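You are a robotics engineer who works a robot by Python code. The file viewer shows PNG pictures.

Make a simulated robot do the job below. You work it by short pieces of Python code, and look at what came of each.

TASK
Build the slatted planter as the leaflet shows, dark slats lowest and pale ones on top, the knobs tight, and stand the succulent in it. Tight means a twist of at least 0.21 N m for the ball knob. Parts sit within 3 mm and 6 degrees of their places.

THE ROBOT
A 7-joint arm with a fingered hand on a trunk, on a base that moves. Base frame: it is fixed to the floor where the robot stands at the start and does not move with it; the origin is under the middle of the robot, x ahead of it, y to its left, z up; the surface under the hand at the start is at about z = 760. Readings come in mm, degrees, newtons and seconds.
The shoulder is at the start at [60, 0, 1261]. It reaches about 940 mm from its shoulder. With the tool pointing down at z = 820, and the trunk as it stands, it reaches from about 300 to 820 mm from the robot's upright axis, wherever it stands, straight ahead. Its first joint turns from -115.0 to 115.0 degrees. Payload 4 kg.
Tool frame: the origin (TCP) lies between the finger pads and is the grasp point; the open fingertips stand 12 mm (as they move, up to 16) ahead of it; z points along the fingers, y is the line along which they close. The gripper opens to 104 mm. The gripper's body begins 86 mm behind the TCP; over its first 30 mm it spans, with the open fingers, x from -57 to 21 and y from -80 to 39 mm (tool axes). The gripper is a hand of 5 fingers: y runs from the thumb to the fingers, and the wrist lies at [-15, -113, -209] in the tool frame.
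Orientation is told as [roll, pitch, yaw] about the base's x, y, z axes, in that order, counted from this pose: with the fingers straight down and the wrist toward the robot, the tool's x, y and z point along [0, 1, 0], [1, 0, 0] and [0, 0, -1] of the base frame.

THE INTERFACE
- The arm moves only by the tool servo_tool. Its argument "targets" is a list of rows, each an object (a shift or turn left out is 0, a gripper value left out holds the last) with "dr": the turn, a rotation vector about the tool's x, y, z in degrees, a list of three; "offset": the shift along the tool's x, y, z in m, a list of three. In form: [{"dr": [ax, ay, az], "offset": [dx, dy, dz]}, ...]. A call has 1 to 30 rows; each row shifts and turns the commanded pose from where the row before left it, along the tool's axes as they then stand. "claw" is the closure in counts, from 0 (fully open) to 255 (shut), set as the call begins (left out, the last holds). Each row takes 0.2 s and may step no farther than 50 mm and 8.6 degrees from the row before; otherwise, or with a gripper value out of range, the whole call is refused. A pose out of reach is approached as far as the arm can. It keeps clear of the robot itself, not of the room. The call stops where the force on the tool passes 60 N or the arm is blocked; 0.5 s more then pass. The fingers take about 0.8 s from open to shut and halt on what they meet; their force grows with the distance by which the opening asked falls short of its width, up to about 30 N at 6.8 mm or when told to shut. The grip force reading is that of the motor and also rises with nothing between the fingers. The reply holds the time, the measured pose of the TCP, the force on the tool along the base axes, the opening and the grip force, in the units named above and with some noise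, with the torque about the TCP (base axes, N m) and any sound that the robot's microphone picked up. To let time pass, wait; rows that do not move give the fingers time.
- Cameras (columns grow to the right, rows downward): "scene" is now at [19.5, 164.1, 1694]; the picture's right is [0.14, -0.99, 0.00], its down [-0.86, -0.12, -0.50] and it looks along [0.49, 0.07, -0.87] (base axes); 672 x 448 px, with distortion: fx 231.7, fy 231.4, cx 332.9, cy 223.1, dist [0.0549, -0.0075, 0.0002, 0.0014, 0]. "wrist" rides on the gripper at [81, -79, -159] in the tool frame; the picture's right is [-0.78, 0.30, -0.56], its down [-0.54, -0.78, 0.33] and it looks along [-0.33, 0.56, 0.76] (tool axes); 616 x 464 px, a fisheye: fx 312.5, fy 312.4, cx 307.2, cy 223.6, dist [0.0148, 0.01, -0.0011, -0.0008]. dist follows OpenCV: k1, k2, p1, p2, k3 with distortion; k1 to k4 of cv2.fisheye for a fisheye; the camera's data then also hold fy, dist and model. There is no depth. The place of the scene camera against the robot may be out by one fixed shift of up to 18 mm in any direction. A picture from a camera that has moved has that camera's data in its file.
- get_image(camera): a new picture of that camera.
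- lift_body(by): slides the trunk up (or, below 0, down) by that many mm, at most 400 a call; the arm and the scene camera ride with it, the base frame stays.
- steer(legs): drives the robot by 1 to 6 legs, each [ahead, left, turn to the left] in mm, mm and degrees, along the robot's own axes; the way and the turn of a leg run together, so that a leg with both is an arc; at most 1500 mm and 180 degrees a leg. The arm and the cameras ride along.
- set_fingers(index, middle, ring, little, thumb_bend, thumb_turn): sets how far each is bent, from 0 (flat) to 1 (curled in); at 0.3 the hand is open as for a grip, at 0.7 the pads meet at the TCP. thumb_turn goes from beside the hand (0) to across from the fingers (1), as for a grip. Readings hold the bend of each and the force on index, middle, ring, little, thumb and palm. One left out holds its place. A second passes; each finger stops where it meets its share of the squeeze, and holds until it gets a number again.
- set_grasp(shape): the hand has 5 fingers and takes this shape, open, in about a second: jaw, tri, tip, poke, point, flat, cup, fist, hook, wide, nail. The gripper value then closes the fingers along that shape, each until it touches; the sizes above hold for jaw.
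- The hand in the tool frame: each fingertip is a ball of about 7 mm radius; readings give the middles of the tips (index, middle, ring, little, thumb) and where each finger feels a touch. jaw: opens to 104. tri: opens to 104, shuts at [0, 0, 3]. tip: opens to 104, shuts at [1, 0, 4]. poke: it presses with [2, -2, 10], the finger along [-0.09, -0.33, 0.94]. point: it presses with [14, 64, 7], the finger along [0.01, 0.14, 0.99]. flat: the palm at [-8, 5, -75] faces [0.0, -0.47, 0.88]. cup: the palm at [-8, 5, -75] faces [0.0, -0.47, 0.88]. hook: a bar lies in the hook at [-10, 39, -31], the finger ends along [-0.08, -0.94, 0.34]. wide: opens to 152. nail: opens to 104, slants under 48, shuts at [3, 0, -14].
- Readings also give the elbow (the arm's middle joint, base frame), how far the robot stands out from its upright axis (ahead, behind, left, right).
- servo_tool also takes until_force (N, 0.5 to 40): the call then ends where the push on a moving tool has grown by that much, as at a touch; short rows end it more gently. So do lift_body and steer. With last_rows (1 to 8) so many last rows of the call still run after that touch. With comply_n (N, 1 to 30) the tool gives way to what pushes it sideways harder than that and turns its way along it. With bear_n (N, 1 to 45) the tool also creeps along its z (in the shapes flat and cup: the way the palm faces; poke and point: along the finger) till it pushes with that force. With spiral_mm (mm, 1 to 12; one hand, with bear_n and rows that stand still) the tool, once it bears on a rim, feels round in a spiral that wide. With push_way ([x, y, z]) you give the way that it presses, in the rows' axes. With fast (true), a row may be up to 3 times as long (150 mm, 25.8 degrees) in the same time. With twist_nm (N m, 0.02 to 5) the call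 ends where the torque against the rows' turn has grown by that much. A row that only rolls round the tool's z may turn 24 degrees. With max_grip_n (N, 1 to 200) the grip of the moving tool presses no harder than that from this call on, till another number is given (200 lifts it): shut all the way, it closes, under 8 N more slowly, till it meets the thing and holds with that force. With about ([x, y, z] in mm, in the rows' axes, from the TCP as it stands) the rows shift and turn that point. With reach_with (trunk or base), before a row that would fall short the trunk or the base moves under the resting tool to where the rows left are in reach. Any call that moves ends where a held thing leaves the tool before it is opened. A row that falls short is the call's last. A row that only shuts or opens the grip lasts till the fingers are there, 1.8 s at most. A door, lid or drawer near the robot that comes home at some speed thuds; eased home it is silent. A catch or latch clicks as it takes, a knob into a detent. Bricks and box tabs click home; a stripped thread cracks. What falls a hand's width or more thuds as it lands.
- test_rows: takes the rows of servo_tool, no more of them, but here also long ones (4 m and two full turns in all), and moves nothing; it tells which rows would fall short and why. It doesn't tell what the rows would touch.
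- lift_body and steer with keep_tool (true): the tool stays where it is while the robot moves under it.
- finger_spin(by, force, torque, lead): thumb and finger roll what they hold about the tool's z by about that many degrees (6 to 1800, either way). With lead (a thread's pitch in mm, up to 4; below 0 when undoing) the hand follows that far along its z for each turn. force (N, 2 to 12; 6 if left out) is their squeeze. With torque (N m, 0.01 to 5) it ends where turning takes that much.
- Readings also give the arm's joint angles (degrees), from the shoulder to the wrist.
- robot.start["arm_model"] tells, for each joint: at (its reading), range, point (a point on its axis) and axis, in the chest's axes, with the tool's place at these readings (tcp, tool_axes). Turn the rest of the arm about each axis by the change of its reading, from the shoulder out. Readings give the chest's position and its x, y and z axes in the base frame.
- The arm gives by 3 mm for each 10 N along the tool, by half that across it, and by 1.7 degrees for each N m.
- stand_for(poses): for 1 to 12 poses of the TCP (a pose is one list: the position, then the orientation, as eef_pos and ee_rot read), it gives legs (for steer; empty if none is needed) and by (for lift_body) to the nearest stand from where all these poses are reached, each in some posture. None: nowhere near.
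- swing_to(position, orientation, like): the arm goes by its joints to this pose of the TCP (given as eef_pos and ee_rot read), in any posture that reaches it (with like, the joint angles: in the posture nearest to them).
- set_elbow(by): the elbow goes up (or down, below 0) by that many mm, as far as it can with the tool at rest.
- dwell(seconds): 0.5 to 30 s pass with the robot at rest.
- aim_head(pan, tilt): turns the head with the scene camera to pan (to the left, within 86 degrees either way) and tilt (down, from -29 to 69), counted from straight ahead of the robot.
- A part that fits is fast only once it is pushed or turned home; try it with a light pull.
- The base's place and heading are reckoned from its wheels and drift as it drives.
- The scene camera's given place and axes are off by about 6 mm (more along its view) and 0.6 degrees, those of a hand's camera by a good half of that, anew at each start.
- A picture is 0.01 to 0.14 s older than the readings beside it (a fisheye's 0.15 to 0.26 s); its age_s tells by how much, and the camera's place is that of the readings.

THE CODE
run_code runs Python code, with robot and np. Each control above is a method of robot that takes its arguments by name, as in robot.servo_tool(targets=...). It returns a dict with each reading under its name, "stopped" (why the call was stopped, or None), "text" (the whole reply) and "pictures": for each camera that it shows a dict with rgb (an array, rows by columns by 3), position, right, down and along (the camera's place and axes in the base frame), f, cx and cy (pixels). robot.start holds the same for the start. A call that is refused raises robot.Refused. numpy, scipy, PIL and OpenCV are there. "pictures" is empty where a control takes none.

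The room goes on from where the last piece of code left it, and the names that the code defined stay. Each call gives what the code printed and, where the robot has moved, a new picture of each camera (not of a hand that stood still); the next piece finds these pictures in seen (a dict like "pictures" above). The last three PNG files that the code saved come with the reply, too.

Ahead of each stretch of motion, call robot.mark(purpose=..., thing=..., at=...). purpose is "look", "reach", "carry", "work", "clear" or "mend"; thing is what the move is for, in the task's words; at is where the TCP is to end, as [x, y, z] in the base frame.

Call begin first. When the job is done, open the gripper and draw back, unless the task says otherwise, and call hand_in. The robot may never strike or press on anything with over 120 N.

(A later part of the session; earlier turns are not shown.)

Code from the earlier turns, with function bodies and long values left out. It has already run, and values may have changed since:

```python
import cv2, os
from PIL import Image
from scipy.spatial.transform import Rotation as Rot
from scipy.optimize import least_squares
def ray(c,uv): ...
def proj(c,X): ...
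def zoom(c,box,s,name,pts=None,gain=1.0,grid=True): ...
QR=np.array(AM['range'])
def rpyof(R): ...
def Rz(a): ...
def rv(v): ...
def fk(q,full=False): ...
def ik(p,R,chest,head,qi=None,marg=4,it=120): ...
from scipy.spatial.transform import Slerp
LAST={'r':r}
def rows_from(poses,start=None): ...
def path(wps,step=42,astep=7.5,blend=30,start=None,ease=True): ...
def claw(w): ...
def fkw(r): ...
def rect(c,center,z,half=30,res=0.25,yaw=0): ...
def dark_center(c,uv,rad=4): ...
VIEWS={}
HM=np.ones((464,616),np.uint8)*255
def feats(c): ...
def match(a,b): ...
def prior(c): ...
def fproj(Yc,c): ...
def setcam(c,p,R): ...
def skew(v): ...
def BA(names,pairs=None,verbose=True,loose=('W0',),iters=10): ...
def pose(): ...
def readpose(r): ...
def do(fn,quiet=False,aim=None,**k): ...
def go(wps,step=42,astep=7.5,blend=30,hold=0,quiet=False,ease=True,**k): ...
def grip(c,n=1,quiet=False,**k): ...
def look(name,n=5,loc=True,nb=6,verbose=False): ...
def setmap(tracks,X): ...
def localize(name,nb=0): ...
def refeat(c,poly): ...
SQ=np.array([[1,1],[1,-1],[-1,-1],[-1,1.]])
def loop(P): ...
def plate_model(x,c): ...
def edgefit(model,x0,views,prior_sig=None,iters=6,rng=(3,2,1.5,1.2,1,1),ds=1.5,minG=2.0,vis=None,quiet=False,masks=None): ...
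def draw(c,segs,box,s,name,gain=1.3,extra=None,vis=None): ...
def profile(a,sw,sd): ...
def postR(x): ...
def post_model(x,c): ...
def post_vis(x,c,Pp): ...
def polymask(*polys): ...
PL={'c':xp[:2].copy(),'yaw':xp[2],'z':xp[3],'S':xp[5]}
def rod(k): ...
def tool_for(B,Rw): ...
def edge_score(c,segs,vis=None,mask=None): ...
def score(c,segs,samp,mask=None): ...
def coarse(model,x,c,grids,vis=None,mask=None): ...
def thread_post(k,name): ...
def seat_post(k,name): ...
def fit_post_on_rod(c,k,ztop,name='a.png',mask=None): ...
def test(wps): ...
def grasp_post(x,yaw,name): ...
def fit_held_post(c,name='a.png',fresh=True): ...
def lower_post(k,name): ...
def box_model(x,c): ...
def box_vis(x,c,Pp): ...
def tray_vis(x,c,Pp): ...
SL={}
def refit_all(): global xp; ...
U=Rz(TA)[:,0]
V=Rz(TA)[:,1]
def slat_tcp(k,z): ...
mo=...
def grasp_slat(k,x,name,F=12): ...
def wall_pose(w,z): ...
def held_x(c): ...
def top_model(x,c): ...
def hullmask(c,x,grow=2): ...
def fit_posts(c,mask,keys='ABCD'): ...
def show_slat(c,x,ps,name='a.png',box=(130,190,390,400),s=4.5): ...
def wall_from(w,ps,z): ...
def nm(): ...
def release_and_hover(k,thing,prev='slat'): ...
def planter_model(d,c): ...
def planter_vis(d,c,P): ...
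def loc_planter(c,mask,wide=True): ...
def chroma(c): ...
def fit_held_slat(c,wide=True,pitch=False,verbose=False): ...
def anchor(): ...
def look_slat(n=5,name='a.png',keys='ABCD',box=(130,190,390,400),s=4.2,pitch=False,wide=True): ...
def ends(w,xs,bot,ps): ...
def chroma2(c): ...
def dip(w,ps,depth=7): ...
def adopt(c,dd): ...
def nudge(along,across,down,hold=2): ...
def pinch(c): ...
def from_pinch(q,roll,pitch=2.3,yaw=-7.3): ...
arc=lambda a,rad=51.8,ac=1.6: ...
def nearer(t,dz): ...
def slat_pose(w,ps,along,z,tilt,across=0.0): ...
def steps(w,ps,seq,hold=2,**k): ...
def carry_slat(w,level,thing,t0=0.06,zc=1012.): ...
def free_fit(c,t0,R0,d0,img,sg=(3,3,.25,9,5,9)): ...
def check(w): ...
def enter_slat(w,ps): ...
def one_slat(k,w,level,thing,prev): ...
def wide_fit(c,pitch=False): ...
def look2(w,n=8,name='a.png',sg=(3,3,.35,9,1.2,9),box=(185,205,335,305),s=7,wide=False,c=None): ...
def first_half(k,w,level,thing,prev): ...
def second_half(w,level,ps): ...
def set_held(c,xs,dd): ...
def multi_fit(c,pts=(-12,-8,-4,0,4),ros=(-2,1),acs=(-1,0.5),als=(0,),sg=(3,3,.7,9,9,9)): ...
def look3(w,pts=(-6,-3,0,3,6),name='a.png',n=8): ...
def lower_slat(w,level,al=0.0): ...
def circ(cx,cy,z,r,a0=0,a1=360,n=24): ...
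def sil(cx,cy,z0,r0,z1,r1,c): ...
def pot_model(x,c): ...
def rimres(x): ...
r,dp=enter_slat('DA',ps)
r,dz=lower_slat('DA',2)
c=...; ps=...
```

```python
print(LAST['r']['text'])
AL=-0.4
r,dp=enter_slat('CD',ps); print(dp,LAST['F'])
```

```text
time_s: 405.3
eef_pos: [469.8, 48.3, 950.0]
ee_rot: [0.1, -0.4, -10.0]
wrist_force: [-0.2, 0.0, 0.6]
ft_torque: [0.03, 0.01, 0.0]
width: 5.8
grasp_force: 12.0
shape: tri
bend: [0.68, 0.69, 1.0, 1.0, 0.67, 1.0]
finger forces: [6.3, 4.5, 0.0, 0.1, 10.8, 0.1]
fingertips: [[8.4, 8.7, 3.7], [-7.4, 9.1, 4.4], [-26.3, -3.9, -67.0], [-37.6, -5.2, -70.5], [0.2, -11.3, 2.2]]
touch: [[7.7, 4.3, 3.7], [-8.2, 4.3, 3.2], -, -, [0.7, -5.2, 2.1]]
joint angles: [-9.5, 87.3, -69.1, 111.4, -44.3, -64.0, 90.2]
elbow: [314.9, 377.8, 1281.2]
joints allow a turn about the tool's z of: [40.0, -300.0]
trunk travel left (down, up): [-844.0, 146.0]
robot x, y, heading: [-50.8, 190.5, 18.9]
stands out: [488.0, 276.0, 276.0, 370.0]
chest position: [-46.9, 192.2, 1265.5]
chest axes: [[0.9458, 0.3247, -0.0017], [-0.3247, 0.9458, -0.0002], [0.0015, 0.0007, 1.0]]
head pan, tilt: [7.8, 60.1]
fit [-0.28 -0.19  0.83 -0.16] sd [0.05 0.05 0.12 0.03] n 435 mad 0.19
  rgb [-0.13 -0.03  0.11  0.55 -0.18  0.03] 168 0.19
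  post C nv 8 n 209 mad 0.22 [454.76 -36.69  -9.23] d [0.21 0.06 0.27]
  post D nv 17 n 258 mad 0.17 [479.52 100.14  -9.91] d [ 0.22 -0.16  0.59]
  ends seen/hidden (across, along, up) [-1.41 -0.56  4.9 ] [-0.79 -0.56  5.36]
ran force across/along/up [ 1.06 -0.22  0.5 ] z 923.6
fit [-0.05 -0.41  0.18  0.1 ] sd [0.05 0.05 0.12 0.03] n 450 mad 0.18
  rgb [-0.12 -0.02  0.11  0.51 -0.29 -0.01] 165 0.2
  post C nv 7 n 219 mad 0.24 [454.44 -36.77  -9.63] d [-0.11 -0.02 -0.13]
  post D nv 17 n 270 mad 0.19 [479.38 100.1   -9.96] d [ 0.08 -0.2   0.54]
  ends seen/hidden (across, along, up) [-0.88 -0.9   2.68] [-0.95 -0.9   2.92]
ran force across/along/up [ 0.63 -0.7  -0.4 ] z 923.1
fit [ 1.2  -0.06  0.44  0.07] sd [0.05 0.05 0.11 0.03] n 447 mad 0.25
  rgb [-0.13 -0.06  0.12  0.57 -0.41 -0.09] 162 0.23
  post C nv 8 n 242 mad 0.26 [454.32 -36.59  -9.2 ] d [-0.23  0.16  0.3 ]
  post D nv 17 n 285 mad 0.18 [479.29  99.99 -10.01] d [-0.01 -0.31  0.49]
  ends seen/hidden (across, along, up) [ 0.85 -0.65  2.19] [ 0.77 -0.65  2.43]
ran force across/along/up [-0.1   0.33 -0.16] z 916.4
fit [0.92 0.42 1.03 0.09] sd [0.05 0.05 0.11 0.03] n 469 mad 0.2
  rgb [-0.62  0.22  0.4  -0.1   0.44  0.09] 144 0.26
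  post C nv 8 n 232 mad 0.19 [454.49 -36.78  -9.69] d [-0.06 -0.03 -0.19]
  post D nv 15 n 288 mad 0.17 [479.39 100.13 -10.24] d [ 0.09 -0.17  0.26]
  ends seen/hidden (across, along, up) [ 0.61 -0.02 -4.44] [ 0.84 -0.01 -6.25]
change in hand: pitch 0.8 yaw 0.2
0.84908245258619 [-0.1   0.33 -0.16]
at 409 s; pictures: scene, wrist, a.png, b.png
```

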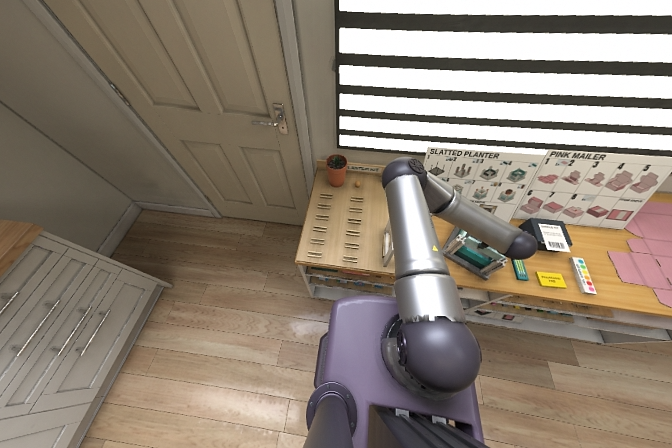

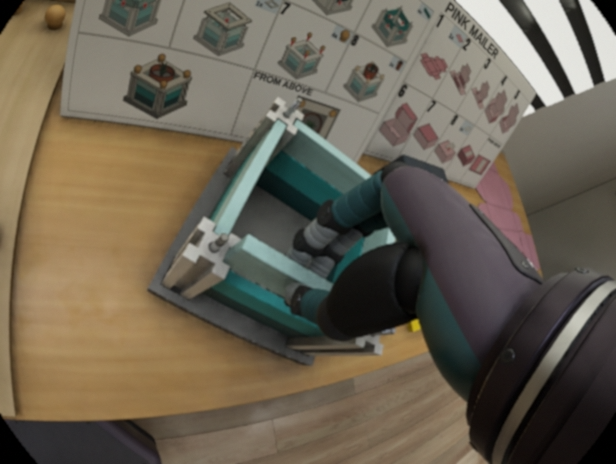

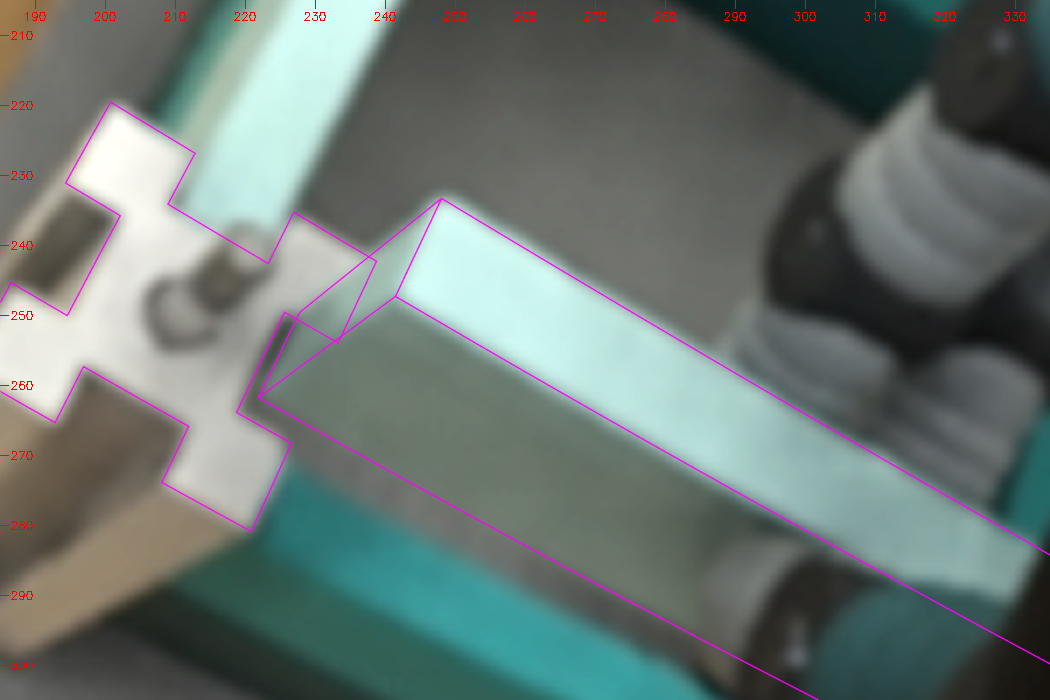

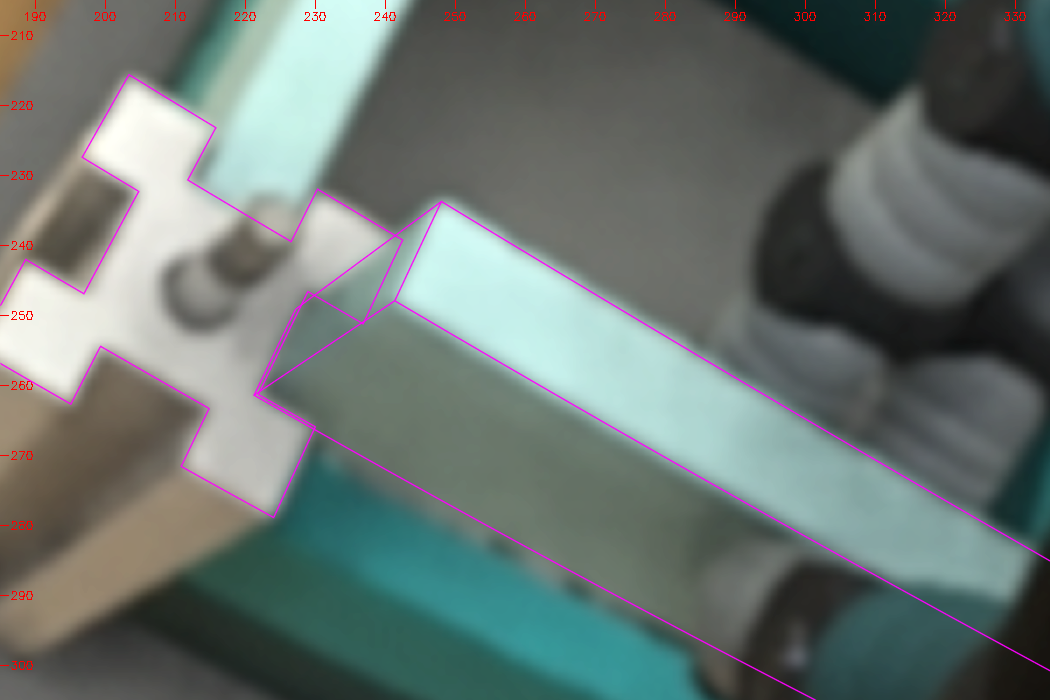

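```python
r,dz=lower_slat('CD',2)
c=look(nm(),n=4,loc=False); zoom(c,(170,165,420,375),4,'a.png',gain=1.0)
FC=np.array([385,340,860.])
for k,c in VIEWS.items():
    if 'tp' in c:
        u=proj(c,np.array([[300,311,946.],[469,368,946.],[300,311,775.],[469,368,775.]])); ins=(u>0).all(1)&(u[:,0]<616)&(u[:,1]<464)
        vis=[bool(i and HM[int(b),int(a)]) for i,(a,b) in zip(ins,u)]
        if sum(vis)>=2: print(k,c['tp'].round(0),rpyof(c['tR']).round(0),vis)
ims=[zoom(VIEWS[k],(0,0,616,464),1,None,gain=1.3,grid=False) for k in ['W1','W2','W3','W4']]
Image.fromarray(np.vstack([np.hstack(ims[:2]),np.hstack(ims[2:])])).save('b.png')
```

```text
stopped: stopped in row 5: the force on the tool changed by as much as was asked; the commanded pose now lies on the row's line, as far along as the tool got | time_s 411.5 | eef_pos [473.9, 44.8, 885.6] | ee_rot [1.1, 0.9, -11.4] | wrist_force [0.4, 0.1, 1.4] | ft_torque [0.0, 0.01, -0.04] | width 5.1 | grasp_force 12.0 | finger forces [5.7, 5.2, 0.1, 0.0, 10.9, 0.1] | joint angles [-6.8, 92.7, -63.4, 106.0, -38.8, -60.6, 89.5] | chest position [-45.8, 193.9, 1260.8]
   + ['touch: [[9.1, 3.8, 4.3], [-8.9, 3.7, 3.7], -, -, [0.9, -5.7, 2.9]]', "joints allow a turn about the tool's z of: [200.0, -220.0]", "stopped in row 5: the force on the tool changed by as much as was asked; the commanded pose now lies on the row's line, as far along as the tool got"]
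rest z wanted 858.5 is 859.2
W1 [ 421.  267. 1083.] [-0.  0. 19.] [True, True, True, True]
W2 [ 396.  275. 1001.] [0. 0. 0.] [True, True, True, True]
W3 [390. 276. 917.] [ -0.  -0. -10.] [True, True, True, True]
W4 [389. 275. 869.] [ -0.  -0. -10.] [True, True, True, True]
W5 [392. 276. 867.] [ -0.  -0. -10.] [False, True, True, True]
W11 [570. 389. 922.] [-0.  0. 35.] [False, True, False, True]
W12 [575. 384. 868.] [ 0. -0. 36.] [False, True, False, True]
S11 [319. 483. 838.] [-0.  0. 18.] [False, True, True, False]
S12 [319. 482. 801.] [-0.  0. 19.] [False, True, True, False]
S23 [260. 462. 838.] [-0. -0. 18.] [False, True, True, False]
S24 [261. 464. 800.] [ 0.  0. 19.] [False, True, True, False]
at 412 s; pictures: scene, wrist, a.png, b.png
```

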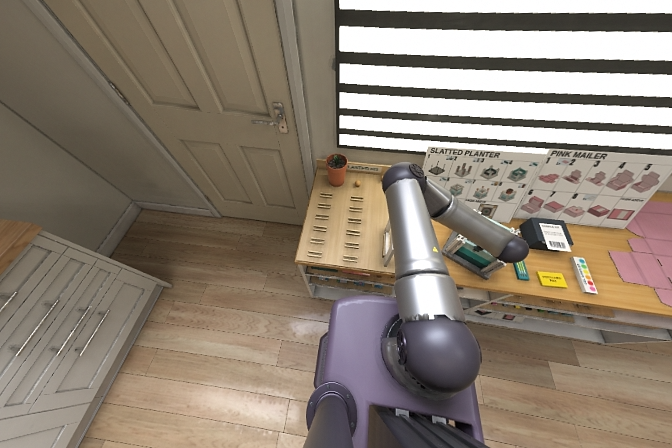

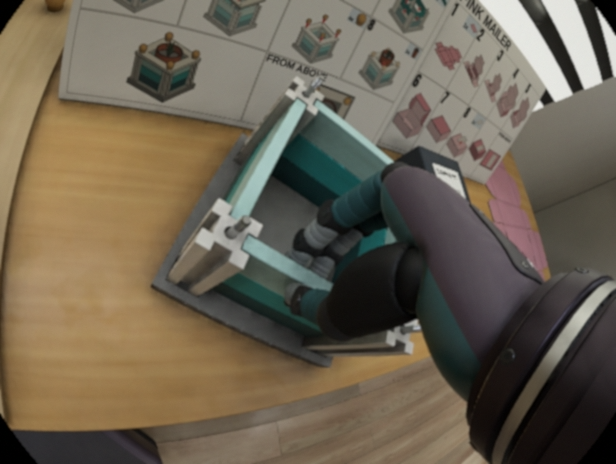

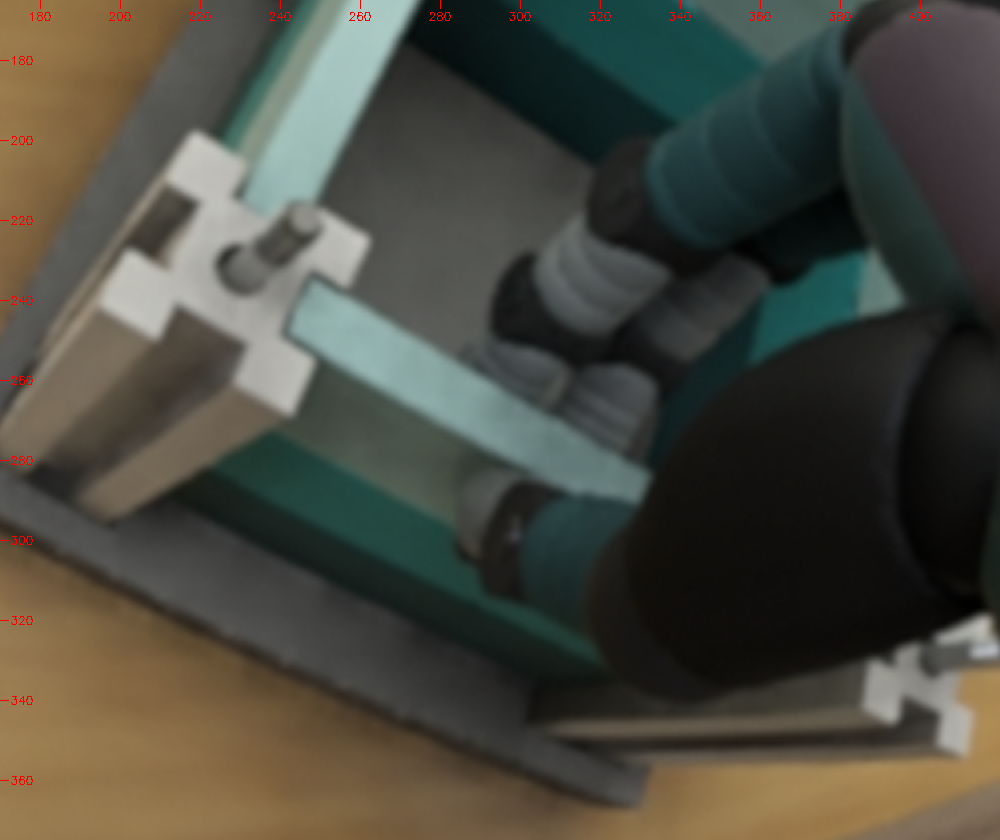

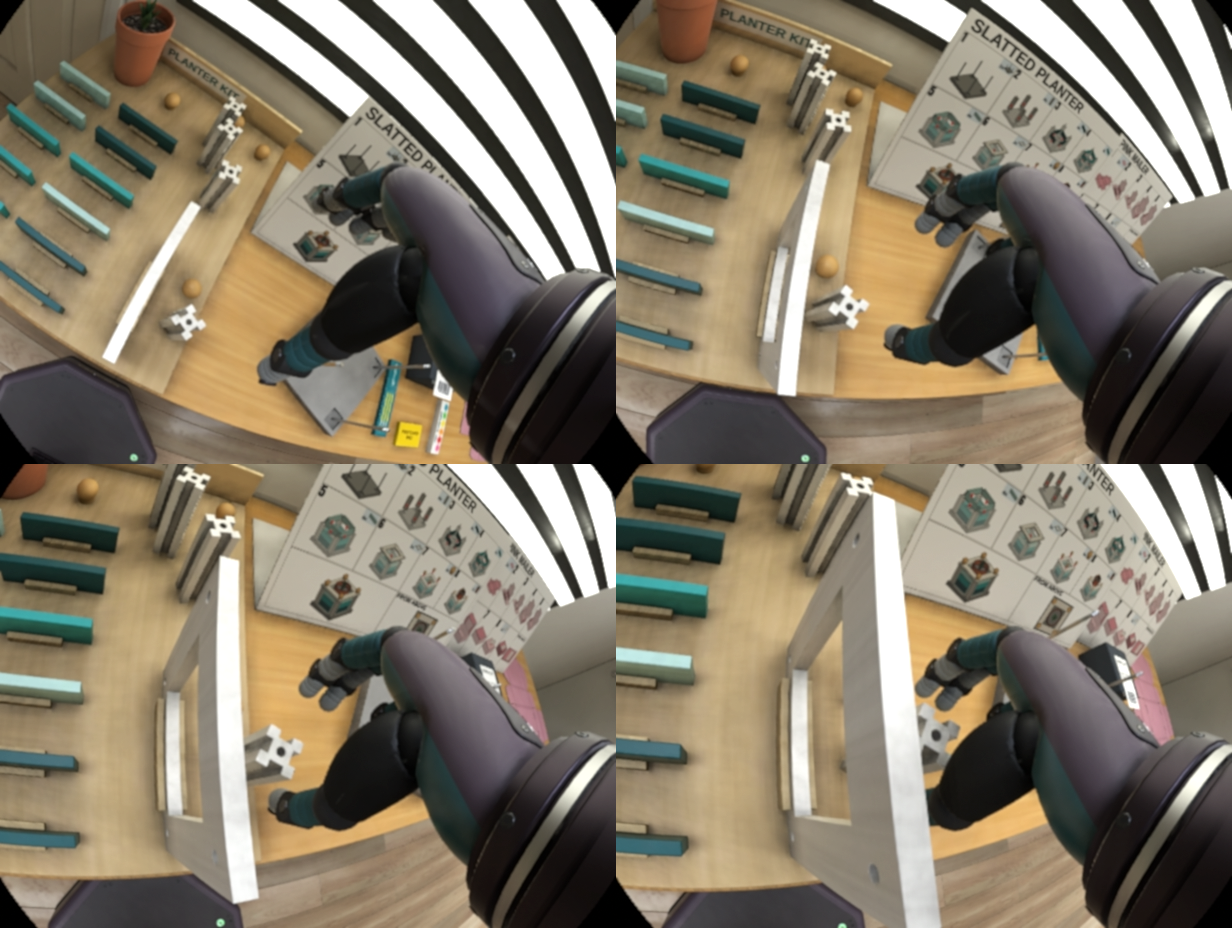

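```python
print(SQ)
ims=[zoom(VIEWS[k],(0,0,616,464),1,None,gain=1.3,grid=False) for k in ['W11','W12','S11','S23']]
Image.fromarray(np.vstack([np.hstack(ims[:2]),np.hstack(ims[2:])])).save('a.png')
zoom(VIEWS['W4'],(150,20,350,460),2.4,'b.png',gain=1.4)
```

```text
[[ 1.  1.]
 [ 1. -1.]
 [-1. -1.]
 [-1.  1.]]
at 412 s; pictures: a.png, b.png
```

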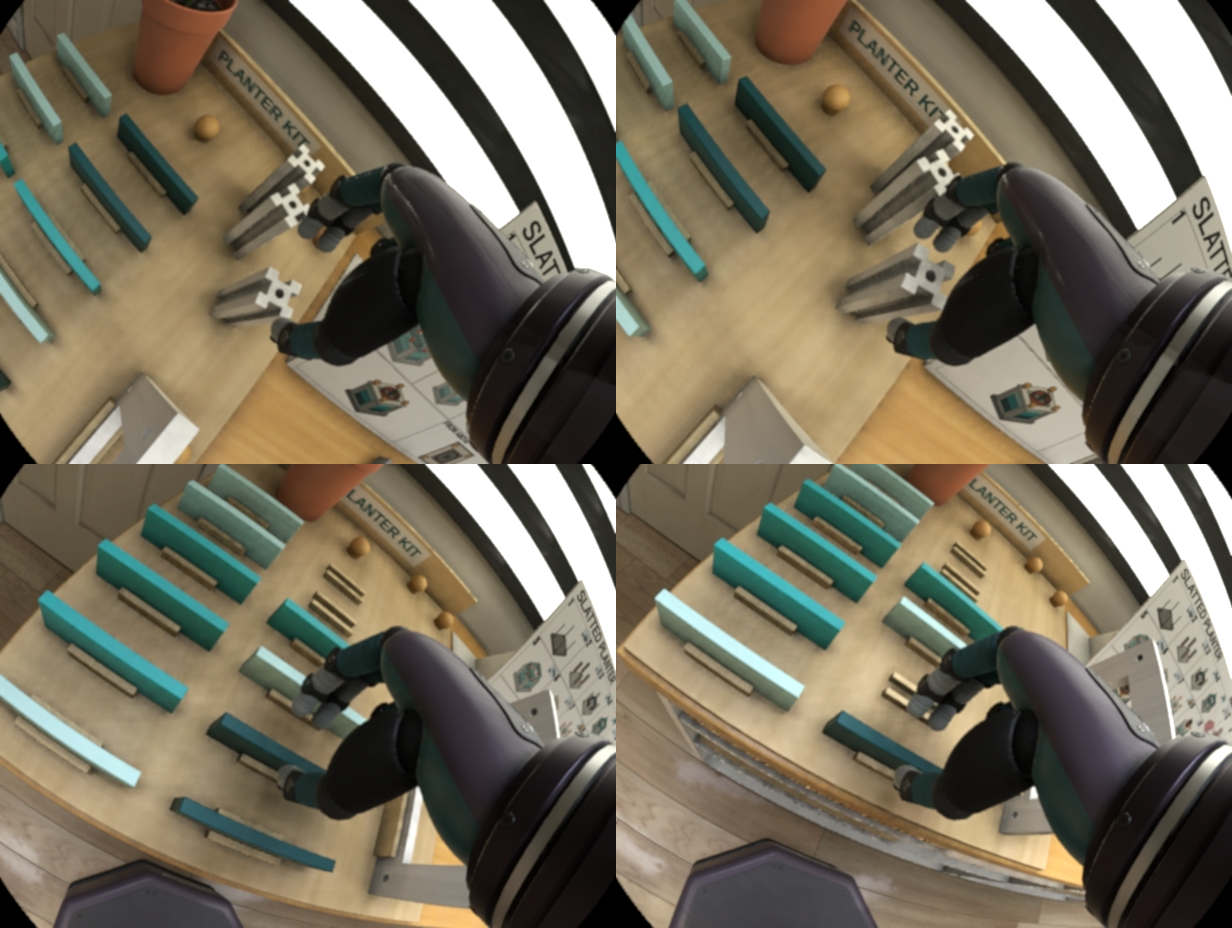

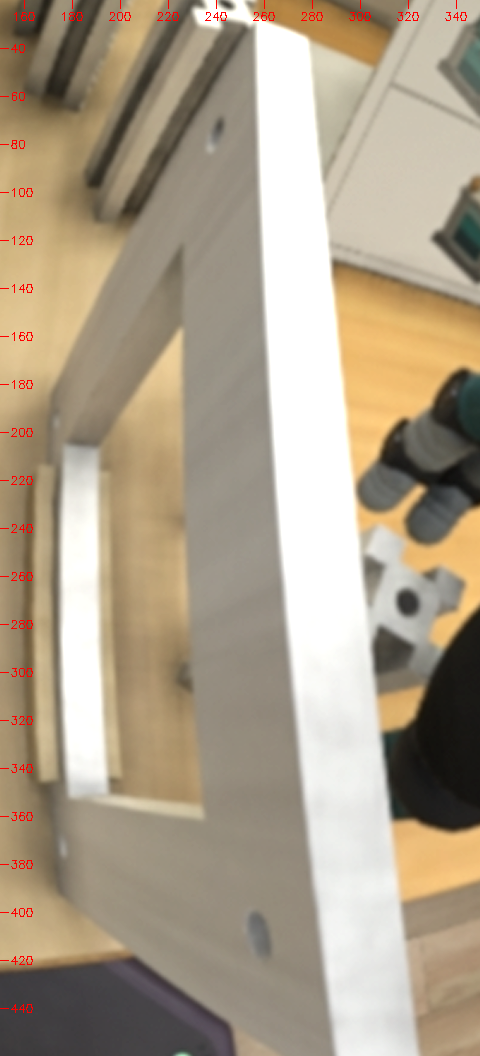

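```python
def fr_pose(x,R0): return x[:3],rv(x[3:6])@R0
def fr_segs(C,Rf,S,s,t,hr,hs=70.,holes=True,c=None):
    segs=[]; T=lambda P:C+P@Rf.T
    for h in (S/2,s/2):
        a=T(np.c_[SQ*h,np.full(4,t/2)]); b=T(np.c_[SQ*h,np.full(4,-t/2)]); segs+=loop(a)+loop(b)+list(zip(a,b))
    return segs
def fr_holes(C,Rf,t,hs=70.,side=1): return C+np.c_[SQ*hs,np.full(4,side*t/2)]@Rf.T
def fr_block(C,Rf,S,s,t,cpos,P,m=0.05):
    q=(P-C)@Rf; cq=(cpos-C)@Rf; d=cq-q; d/=np.linalg.norm(d,axis=1,keepdims=True)
    L=np.r_[0.7,1.5,np.arange(3,260,2.5)]; w=q[:,None]+d[:,None]*L[None,:,None]; a=np.abs(w[...,:2]).max(2)
    return ((a<S/2-m)&(a>s/2+m)&(np.abs(w[...,2])<t/2-m)).any(1)
RF0=np.c_[U,[0,0,1],-V]   # local x along U, y up, z = -V (to the right)
print(np.linalg.det(RF0))
mod=lambda x,c:fr_segs(*fr_pose(x,RF0),*x[6:9],3)
vis=lambda x,c,P:~fr_block(*fr_pose(x,RF0),*x[6:9],c['position'],P)&(P[:,2]>785)
x0=np.r_[474.5*U[:2]+194*V[:2],859,0,0,0,176,108,12]
ks=['W1','W2','W3','W4','W11','S11','S23','S24']
mks=[HM]*5+[mo]*3
xf=edgefit(mod,x0,[VIEWS[k] for k in ks],prior_sig=[9,9,9,2,2,3,6,6,3],vis=vis,masks=mks,iters=9,rng=(6,5,4,3,2,1.5,1.2,1,1))
print('u,v',xf[:3]@U,xf[:3]@V)
ims=[]
for k in ['W2','W4','S11','S23']:
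    c=VIEWS[k]; ims.append(draw(c,mod(xf,c),(0,0,616,464),1,None,gain=1.2,vis=lambda P:vis(xf,c,P),extra=fr_holes(*fr_pose(xf,RF0),xf[8],side=-1)))
Image.fromarray(np.vstack([np.hstack(ims[:2]),np.hstack(ims[2:])])).save('a.png')
c=VIEWS['W4']; draw(c,mod(xf,c),(150,20,350,460),2.4,'b.png',gain=1.2,vis=lambda P:vis(xf,c,P),extra=fr_holes(*fr_pose(xf,RF0),xf[8],side=-1))
```

```text
0.9999999999999999
fit [382.36 338.6  861.25   0.17   0.29  -0.24 173.68 107.11  12.  ] sd [0.04 0.02 0.06 0.01 0.03 0.01 0.1  0.08 0.01] n 2881 mad 0.2
u,v 471.07828240197796 197.31848561929513
at 412 s; pictures: a.png, b.png
```

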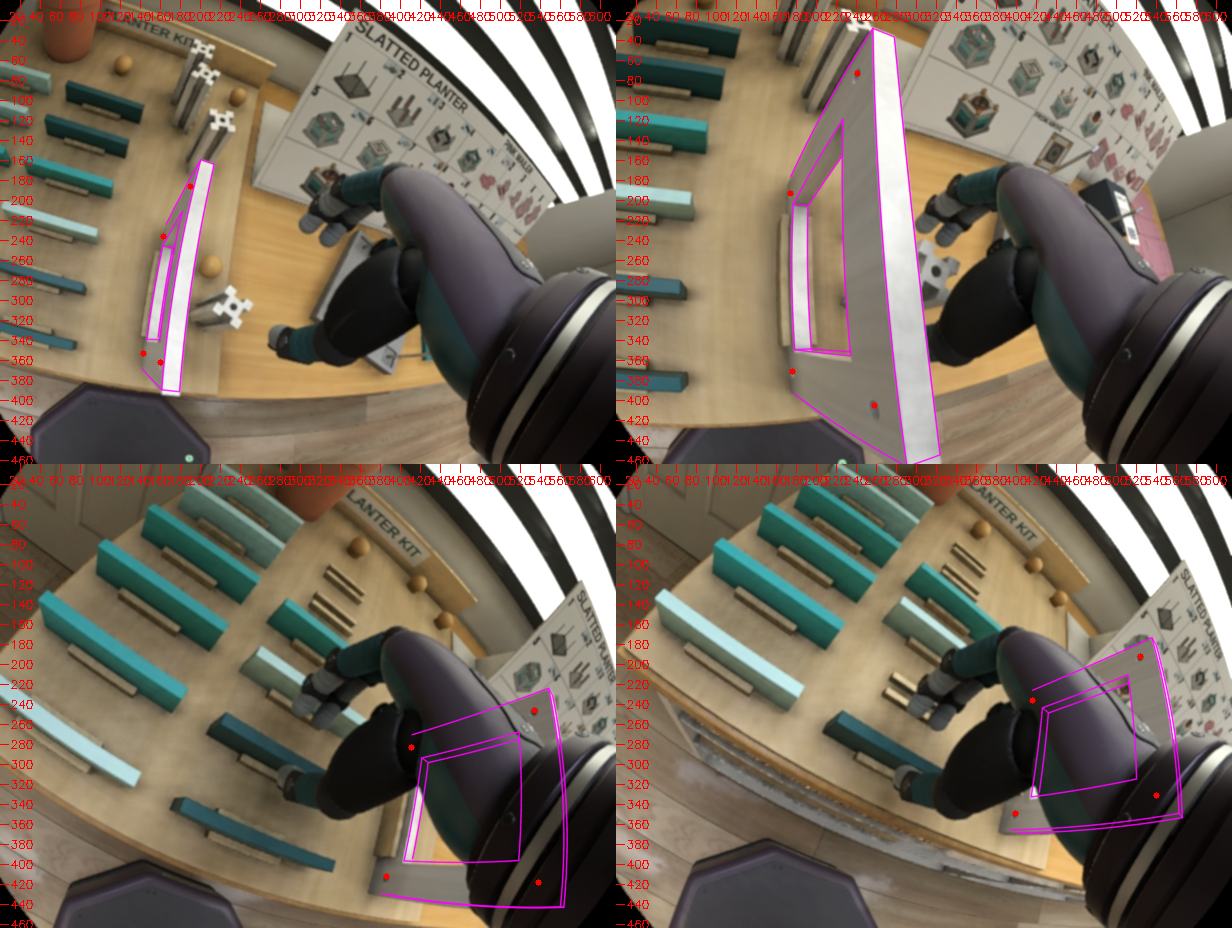

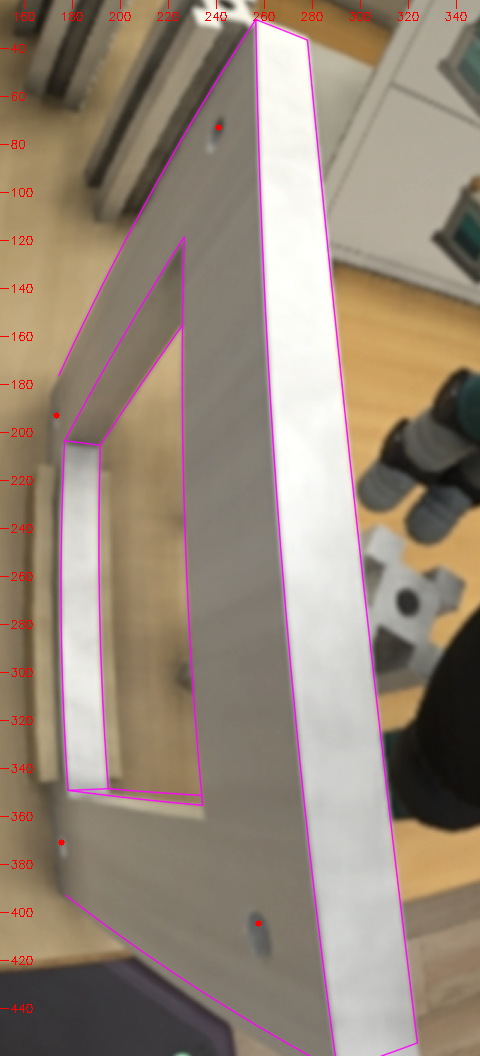

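```python
x0=np.r_[469.0*U[:2]+197.3*V[:2],860.3,0.1,0,-0.2,178,108,12]
ks=['W1','W2','W3','W4','W11','W12','S11','S23','S24']; mks=[HM]*6+[mo]*3
xf=edgefit(mod,x0,[VIEWS[k] for k in ks],prior_sig=[9,9,9,2,2,3,6,6,3],vis=vis,masks=mks,iters=7,rng=(2.5,2.5,2,1.5,1.2,1,1))
print('u,v',xf[:3]@U,xf[:3]@V)
c=VIEWS['W4']; a=draw(c,mod(xf,c),(150,20,350,460),2.4,None,gain=1.2,vis=lambda P:vis(xf,c,P),extra=fr_holes(*fr_pose(xf,RF0),xf[8],side=-1))
c=VIEWS['W3']; b=draw(c,mod(xf,c),(120,20,320,460),2.4,None,gain=1.2,vis=lambda P:vis(xf,c,P),extra=fr_holes(*fr_pose(xf,RF0),xf[8],side=-1))
c=VIEWS['S23']; d=draw(c,mod(xf,c),(370,20,570,460),2.4,None,gain=1.2,vis=lambda P:vis(xf,c,P),extra=fr_holes(*fr_pose(xf,RF0),xf[8],side=-1))
Image.fromarray(np.hstack([a,b,d])).save('a.png')
c=VIEWS['W4']; Cc,Rf=fr_pose(xf,RF0)
def onplane(c,uv,P0,n):
    d=ray(c,uv); t=((P0-c['position'])@n)/(d@n); return c['position']+d*t[:,None]
print((onplane(c,[(256.5,399.5),(259,419),(253.5,409),(262.5,409)],Cc-6*Rf[:,2],Rf[:,2])-Cc)@Rf)
zoom(c,(235,385,280,430),16,'b.png',gain=1.6)
```

```text
fit [381.19 337.96 859.97   0.07   0.01  -0.13 176.42 109.    11.99] sd [0.02 0.02 0.04 0.01 0.02 0.01 0.04 0.06 0.01] n 3417 mad 0.17
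u,v 469.7679748580319 197.08593373921235
[[-66.7   70.8   -6.  ]
 [-73.61  70.86  -6.  ]
 [-70.69  67.33  -6.  ]
 [-69.37  74.6   -6.  ]]
at 412 s; pictures: a.png, b.png
```

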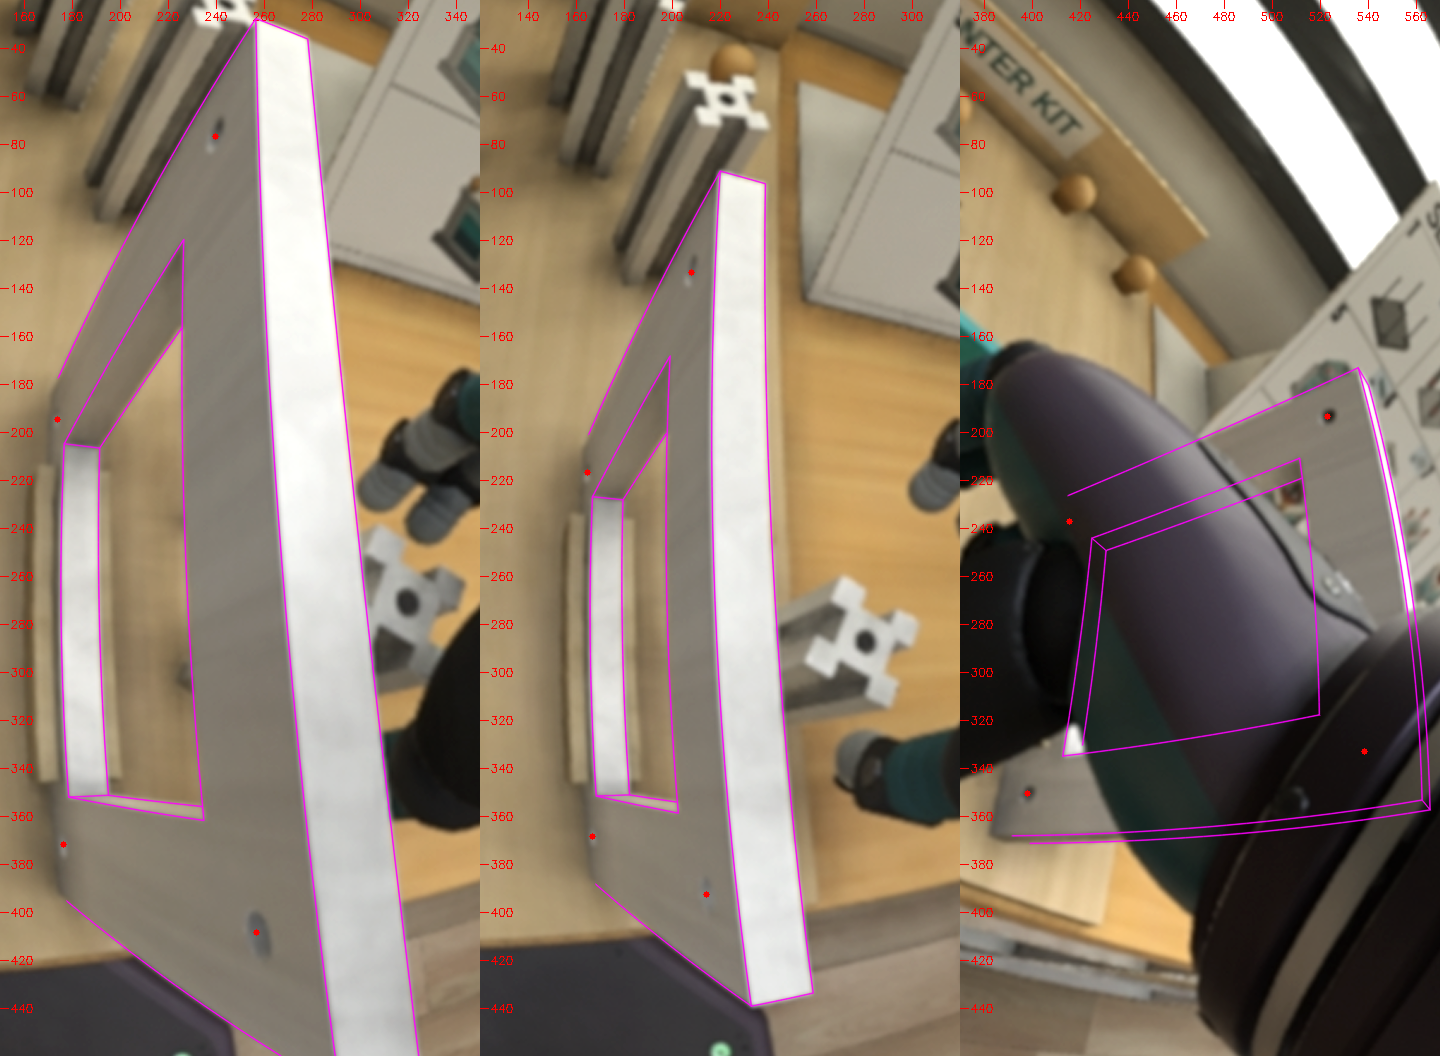

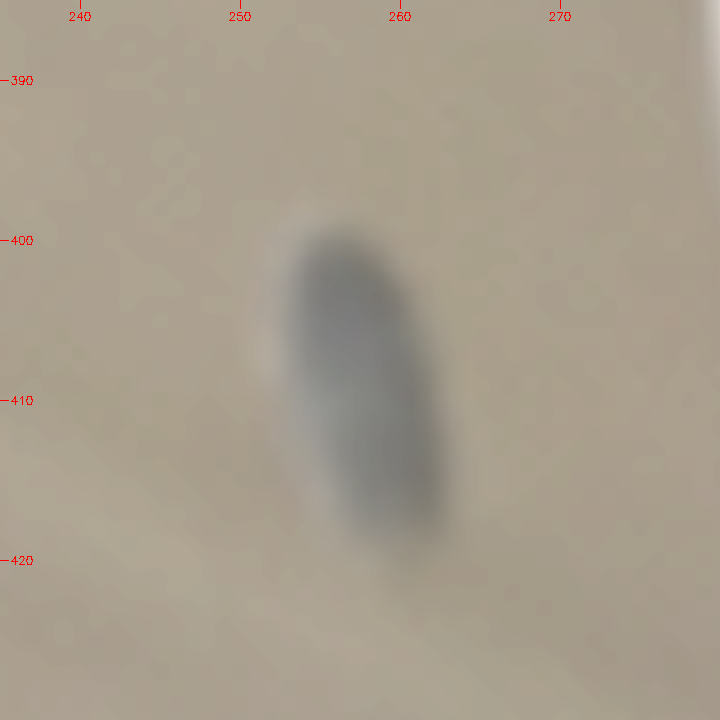

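```python
print(QR)
for k in ['S106','S98','W4','W5','W6','W12','W13']:
    r=VIEWS[k]['r']; print(k,r['width'],r.get('shape'),r['fingertips'],r.get('touch'))
FS,Fs,FT=176.3,109.2,12.0
Cc,Rf=fr_pose(xf,RF0); Z=np.array([0,0,1.])
def Rgrasp(al,Rf):
    a=np.radians(al); n=-Rf[:,2]; up=Rf[:,1]
    return np.c_[Rf[:,0],-np.sin(a)*n-np.cos(a)*up,np.cos(a)*n-np.sin(a)*up]
Rg=Rgrasp(6,Rf); bar=Cc+(FS+Fs)/4*Rf[:,1]; pg=bar-5.5*Rg[:,2]
print(pg,rpyof(Rg),np.linalg.det(Rg))
p,R=pose(); sl=Slerp([0,1],Rot.from_matrix([R,Rg])); S=lambda t:sl(t).as_matrix()
pre=pg-45*Rg[:,2]
wps=[(np.r_[p[:2],950],R),(np.r_[p[:2]+0.25*(pre-p)[:2],1005],S(0.25)),(np.r_[p[:2]+0.7*(pre-p)[:2],985],S(0.8)),(pre,Rg),(pg,Rg)]
test(wps)
```

```text
[[-112.  112.]
 [ -18.  155.]
 [-147.  147.]
 [   2.  152.]
 [-164.  164.]
 [-115.  115.]
 [-172.  172.]]
S106 31.2 tri [[7.7, 23.8, 4.1], [-8.7, 23.1, 4.4], [-25.6, -6.8, -54.6], [-35.1, -8.0, -62.2], [0.6, -24.9, 3.0]] None
S98 32.0 tri [[9.6, 22.3, 3.9], [-8.9, 23.2, 3.8], [-25.1, -7.1, -55.5], [-36.7, -8.1, -62.0], [-0.1, -24.6, 3.5]] None
W4 62.9 tri [[9.0, 39.7, 4.1], [-9.0, 38.8, 3.7], [-24.5, -8.0, -55.1], [-35.6, -8.4, -62.0], [0.2, -39.6, 3.4]] None
W5 17.9 tri [[9.6, 16.0, 3.7], [-9.2, 15.9, 2.7], [-24.8, -7.2, -60.0], [-36.7, -7.7, -65.3], [0.1, -15.5, 1.0]] [[10.2, 11.6, 4.1], [-8.9, 12.1, 2.5], None, None, [0.2, -12.1, 2.6]]
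W6 16.6 tri [[9.7, 16.0, 3.5], [-9.2, 15.9, 2.7], [-25.8, -4.4, -65.0], [-37.1, -5.0, -69.3], [1.7, -17.2, 3.3]] [[9.6, 12.1, 3.9], [-9.1, 10.7, 2.4], None, None, [0.9, -13.2, 1.8]]
W12 53.9 tri [[8.0, 34.5, 4.3], [-9.0, 34.2, 4.1], [-24.6, -6.9, -54.7], [-36.3, -8.2, -62.2], [-0.5, -34.8, 2.6]] None
W13 15.3 tri [[7.4, 14.4, 4.5], [-8.7, 14.3, 3.6], [-26.1, -4.9, -64.9], [-37.3, -6.8, -69.8], [0.0, -18.1, 3.0]] [[8.2, 10.0, 4.5], [-8.9, 10.2, 3.0], None, None, [-0.6, -15.0, 2.8]]
[382.96 332.69 931.91] [  0.11  84.07 -71.22] 0.9999999999999998
every row is in reach
fingertips at the last pose, as now bent (base frame): [[391.0, 338.0, 924.0], [375.0, 333.0, 923.0], [380.0, 262.0, 943.0], [370.0, 255.0, 944.0], [382.0, 336.0, 943.0]]
at 412 s; pictures: scene, wrist
```

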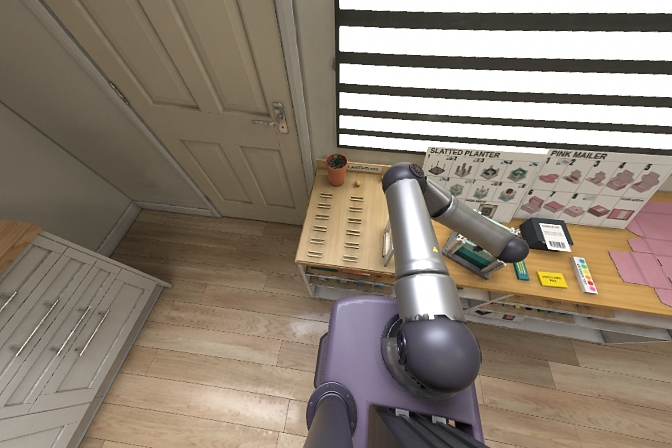

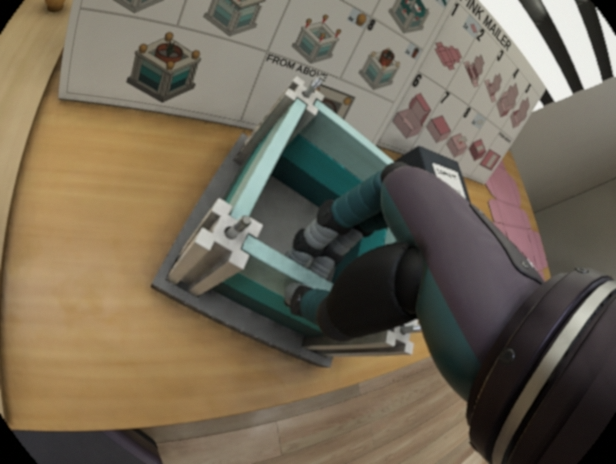

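```python
pg=bar-3.5*Rg[:,2]; pre=pg-42*Rg[:,2]
def armpts(ps,q=None,pr=3):
    r=LAST['r']; ch=np.array(r['chest position']); hd=r['robot x, y, heading'][2]; q=np.array(r['joint angles']) if q is None else q
    for i,(a,b) in enumerate(ps):
        q,e1,e2=ik(a,b,ch,hd,q,it=40); pp,RR,pts,ax=fk(q,True); W=pts@Rz(hd).T+ch
        if i%pr==0 or i==len(ps)-1: print(i,'tcp uvz',np.array([a@U,a@V,a[2]]).round(0),'q',q.round(0),'err',round(e1,1),round(e2,1),'elbow',np.array([W[3]@U,W[3]@V,W[3,2]]).round(0),'j6',np.array([W[5]@U,W[5]@V,W[5,2]]).round(0))
    return q
p,R=pose()
wps=[(np.r_[p[:2],950],R),(np.r_[p[:2]+0.22*(pre-p)[:2],1000],S(0.25)),(np.r_[p[:2]+0.7*(pre-p)[:2],975],S(0.8)),(pre,Rg)]
ps_=path(wps,45,8.2,40); print(len(ps_)); qg=armpts(ps_)
# hand extents vs planter
HB=np.array([[x,y,z] for x in(-58,24) for y,z in((-45,5),(45,11),(55,-40),(41,-100),(-80,-100),(-150,-209),(-70,-230))]+[[100,-79,-159],[81,-60,-140]])
for a,b in ps_:
    Pw=a+HB@b.T; l=(Pw[:,:2]-PL['c'])@Rz(PL['yaw'])[:2,:2]; ins=np.abs(l).max(1)<100
    print(round(a[2]),Pw[ins,2].min().round(0) if ins.any() else '-',(Pw@V).max().round(0),end=' | ')
```

```text
16
0 tcp uvz [ 463. -110.  907.] q [ -6.  87. -62. 107. -43. -59.  87.] err 0.0 0.0 elbow [ 426.  233. 1277.] j6 [ 358.  -71. 1118.]
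3 tcp uvz [464. -78. 978.] q [ -4.  67. -60. 108. -75. -50. 107.] err 0.0 0.0 elbow [ 398.  222. 1400.] j6 [ 386.  -68. 1204.]
6 tcp uvz [465. -24. 994.] q [ -6.  67. -63. 102. -96. -63. 141.] err 0.0 0.0 elbow [ 398.  230. 1398.] j6 [ 424.  -73. 1224.]
9 tcp uvz [466.  29. 984.] q [ -5.  74. -62.  96. -99. -80. 161.] err 0.0 0.0 elbow [ 412.  225. 1360.] j6 [ 450.  -81. 1194.]
12 tcp uvz [468.  90. 966.] q [ -4.  82. -60.  92. -94. -95. 168.] err 5.1 7.6 elbow [ 423.  224. 1312.] j6 [ 458.  -77. 1137.]
15 tcp uvz [470. 152. 936.] q [ -3.  84. -49.  92. -92. -96. 168.] err 11.3 16.8 elbow [ 425.  217. 1298.] j6 [ 454.  -46. 1069.]
907 894.0 12.0 | 940 927.0 14.0 | 963 944.0 14.0 | 978 952.0 13.0 | 992 959.0 11.0 | 997 958.0 7.0 | 994 950.0 20.0 | 991 976.0 36.0 | 987 964.0 51.0 | 984 1001.0 65.0 | 980 1001.0 78.0 | 976 1125.0 92.0 | 966 1098.0 111.0 | 952 1070.0 135.0 | 941 1043.0 153.0 | 936 1029.0 161.0 |
at 412 s; pictures: none, as the robot has not moved
```

```python
r=LAST['r']; ch=np.array(r['chest position']); hd=r['robot x, y, heading'][2]
def family(p,R,q,j3s=(-90,-70,-50,-30,-10,10,30,50),ch=None):
    ch=np.array(LAST['r']['chest position']) if ch is None else ch
    Rh=Rz(hd); pc=Rh.T@(p-ch); Rt=Rh.T@R
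    for j3 in j3s:
        def f(y):
            pp,RR=fk(np.r_[y[:2],j3,y[2:]]); return np.r_[(pc-pp)/300,cv2.Rodrigues(Rt@RR.T)[0].ravel()]
        s=least_squares(f,np.r_[q[:2],q[3:]]); qq=np.r_[s.x[:2],j3,s.x[2:]]; pp,RR,pts,ax=fk(qq,True); W=pts@Rh.T+ch
        print(qq.round(0),round(np.abs(s.fun).max(),3),'elbow',np.array([W[3]@U,W[3]@V,W[3,2]]).round(0))
family(pg,Rg,qg)
print(robot.test_rows(targets=rows_from(ps_+[(pg,Rg)]))['text'])
```

```text
[ -27.  128.  -90.   96.  -28. -136.  213.] 0.0 elbow [ 323.  321. 1044.]
[ -22.  105.  -70.   96.  -63. -119.  192.] 0.0 elbow [ 392.  325. 1172.]
[-11.  85. -50.  96. -86. -97. 186.] 0.0 elbow [ 420.  262. 1292.]
[   4.   73.  -30.   96. -104.  -78.  187.] 0.0 elbow [ 411.  174. 1365.]
[  20.   67.  -10.   96. -120.  -63.  194.] 0.0 elbow [ 381.   88. 1396.]
[  36.   67.   10.   96. -140.  -51.  205.] 0.0 elbow [ 338.    7. 1396.]
[  52.   73.   30.   96. -168.  -44.  224.] 0.0 elbow [ 283.  -66. 1364.]
[ 67.  85.  50.  96. -24.  46.  71.] 0.0 elbow [ 215. -123. 1292.]
every row is in reach
fingertips at the last pose, as now bent (base frame): [[390.0, 340.0, 924.0], [374.0, 335.0, 923.0], [379.0, 264.0, 943.0], [370.0, 257.0, 944.0], [382.0, 338.0, 943.0]]
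at 412 s; pictures: scene, wrist
```

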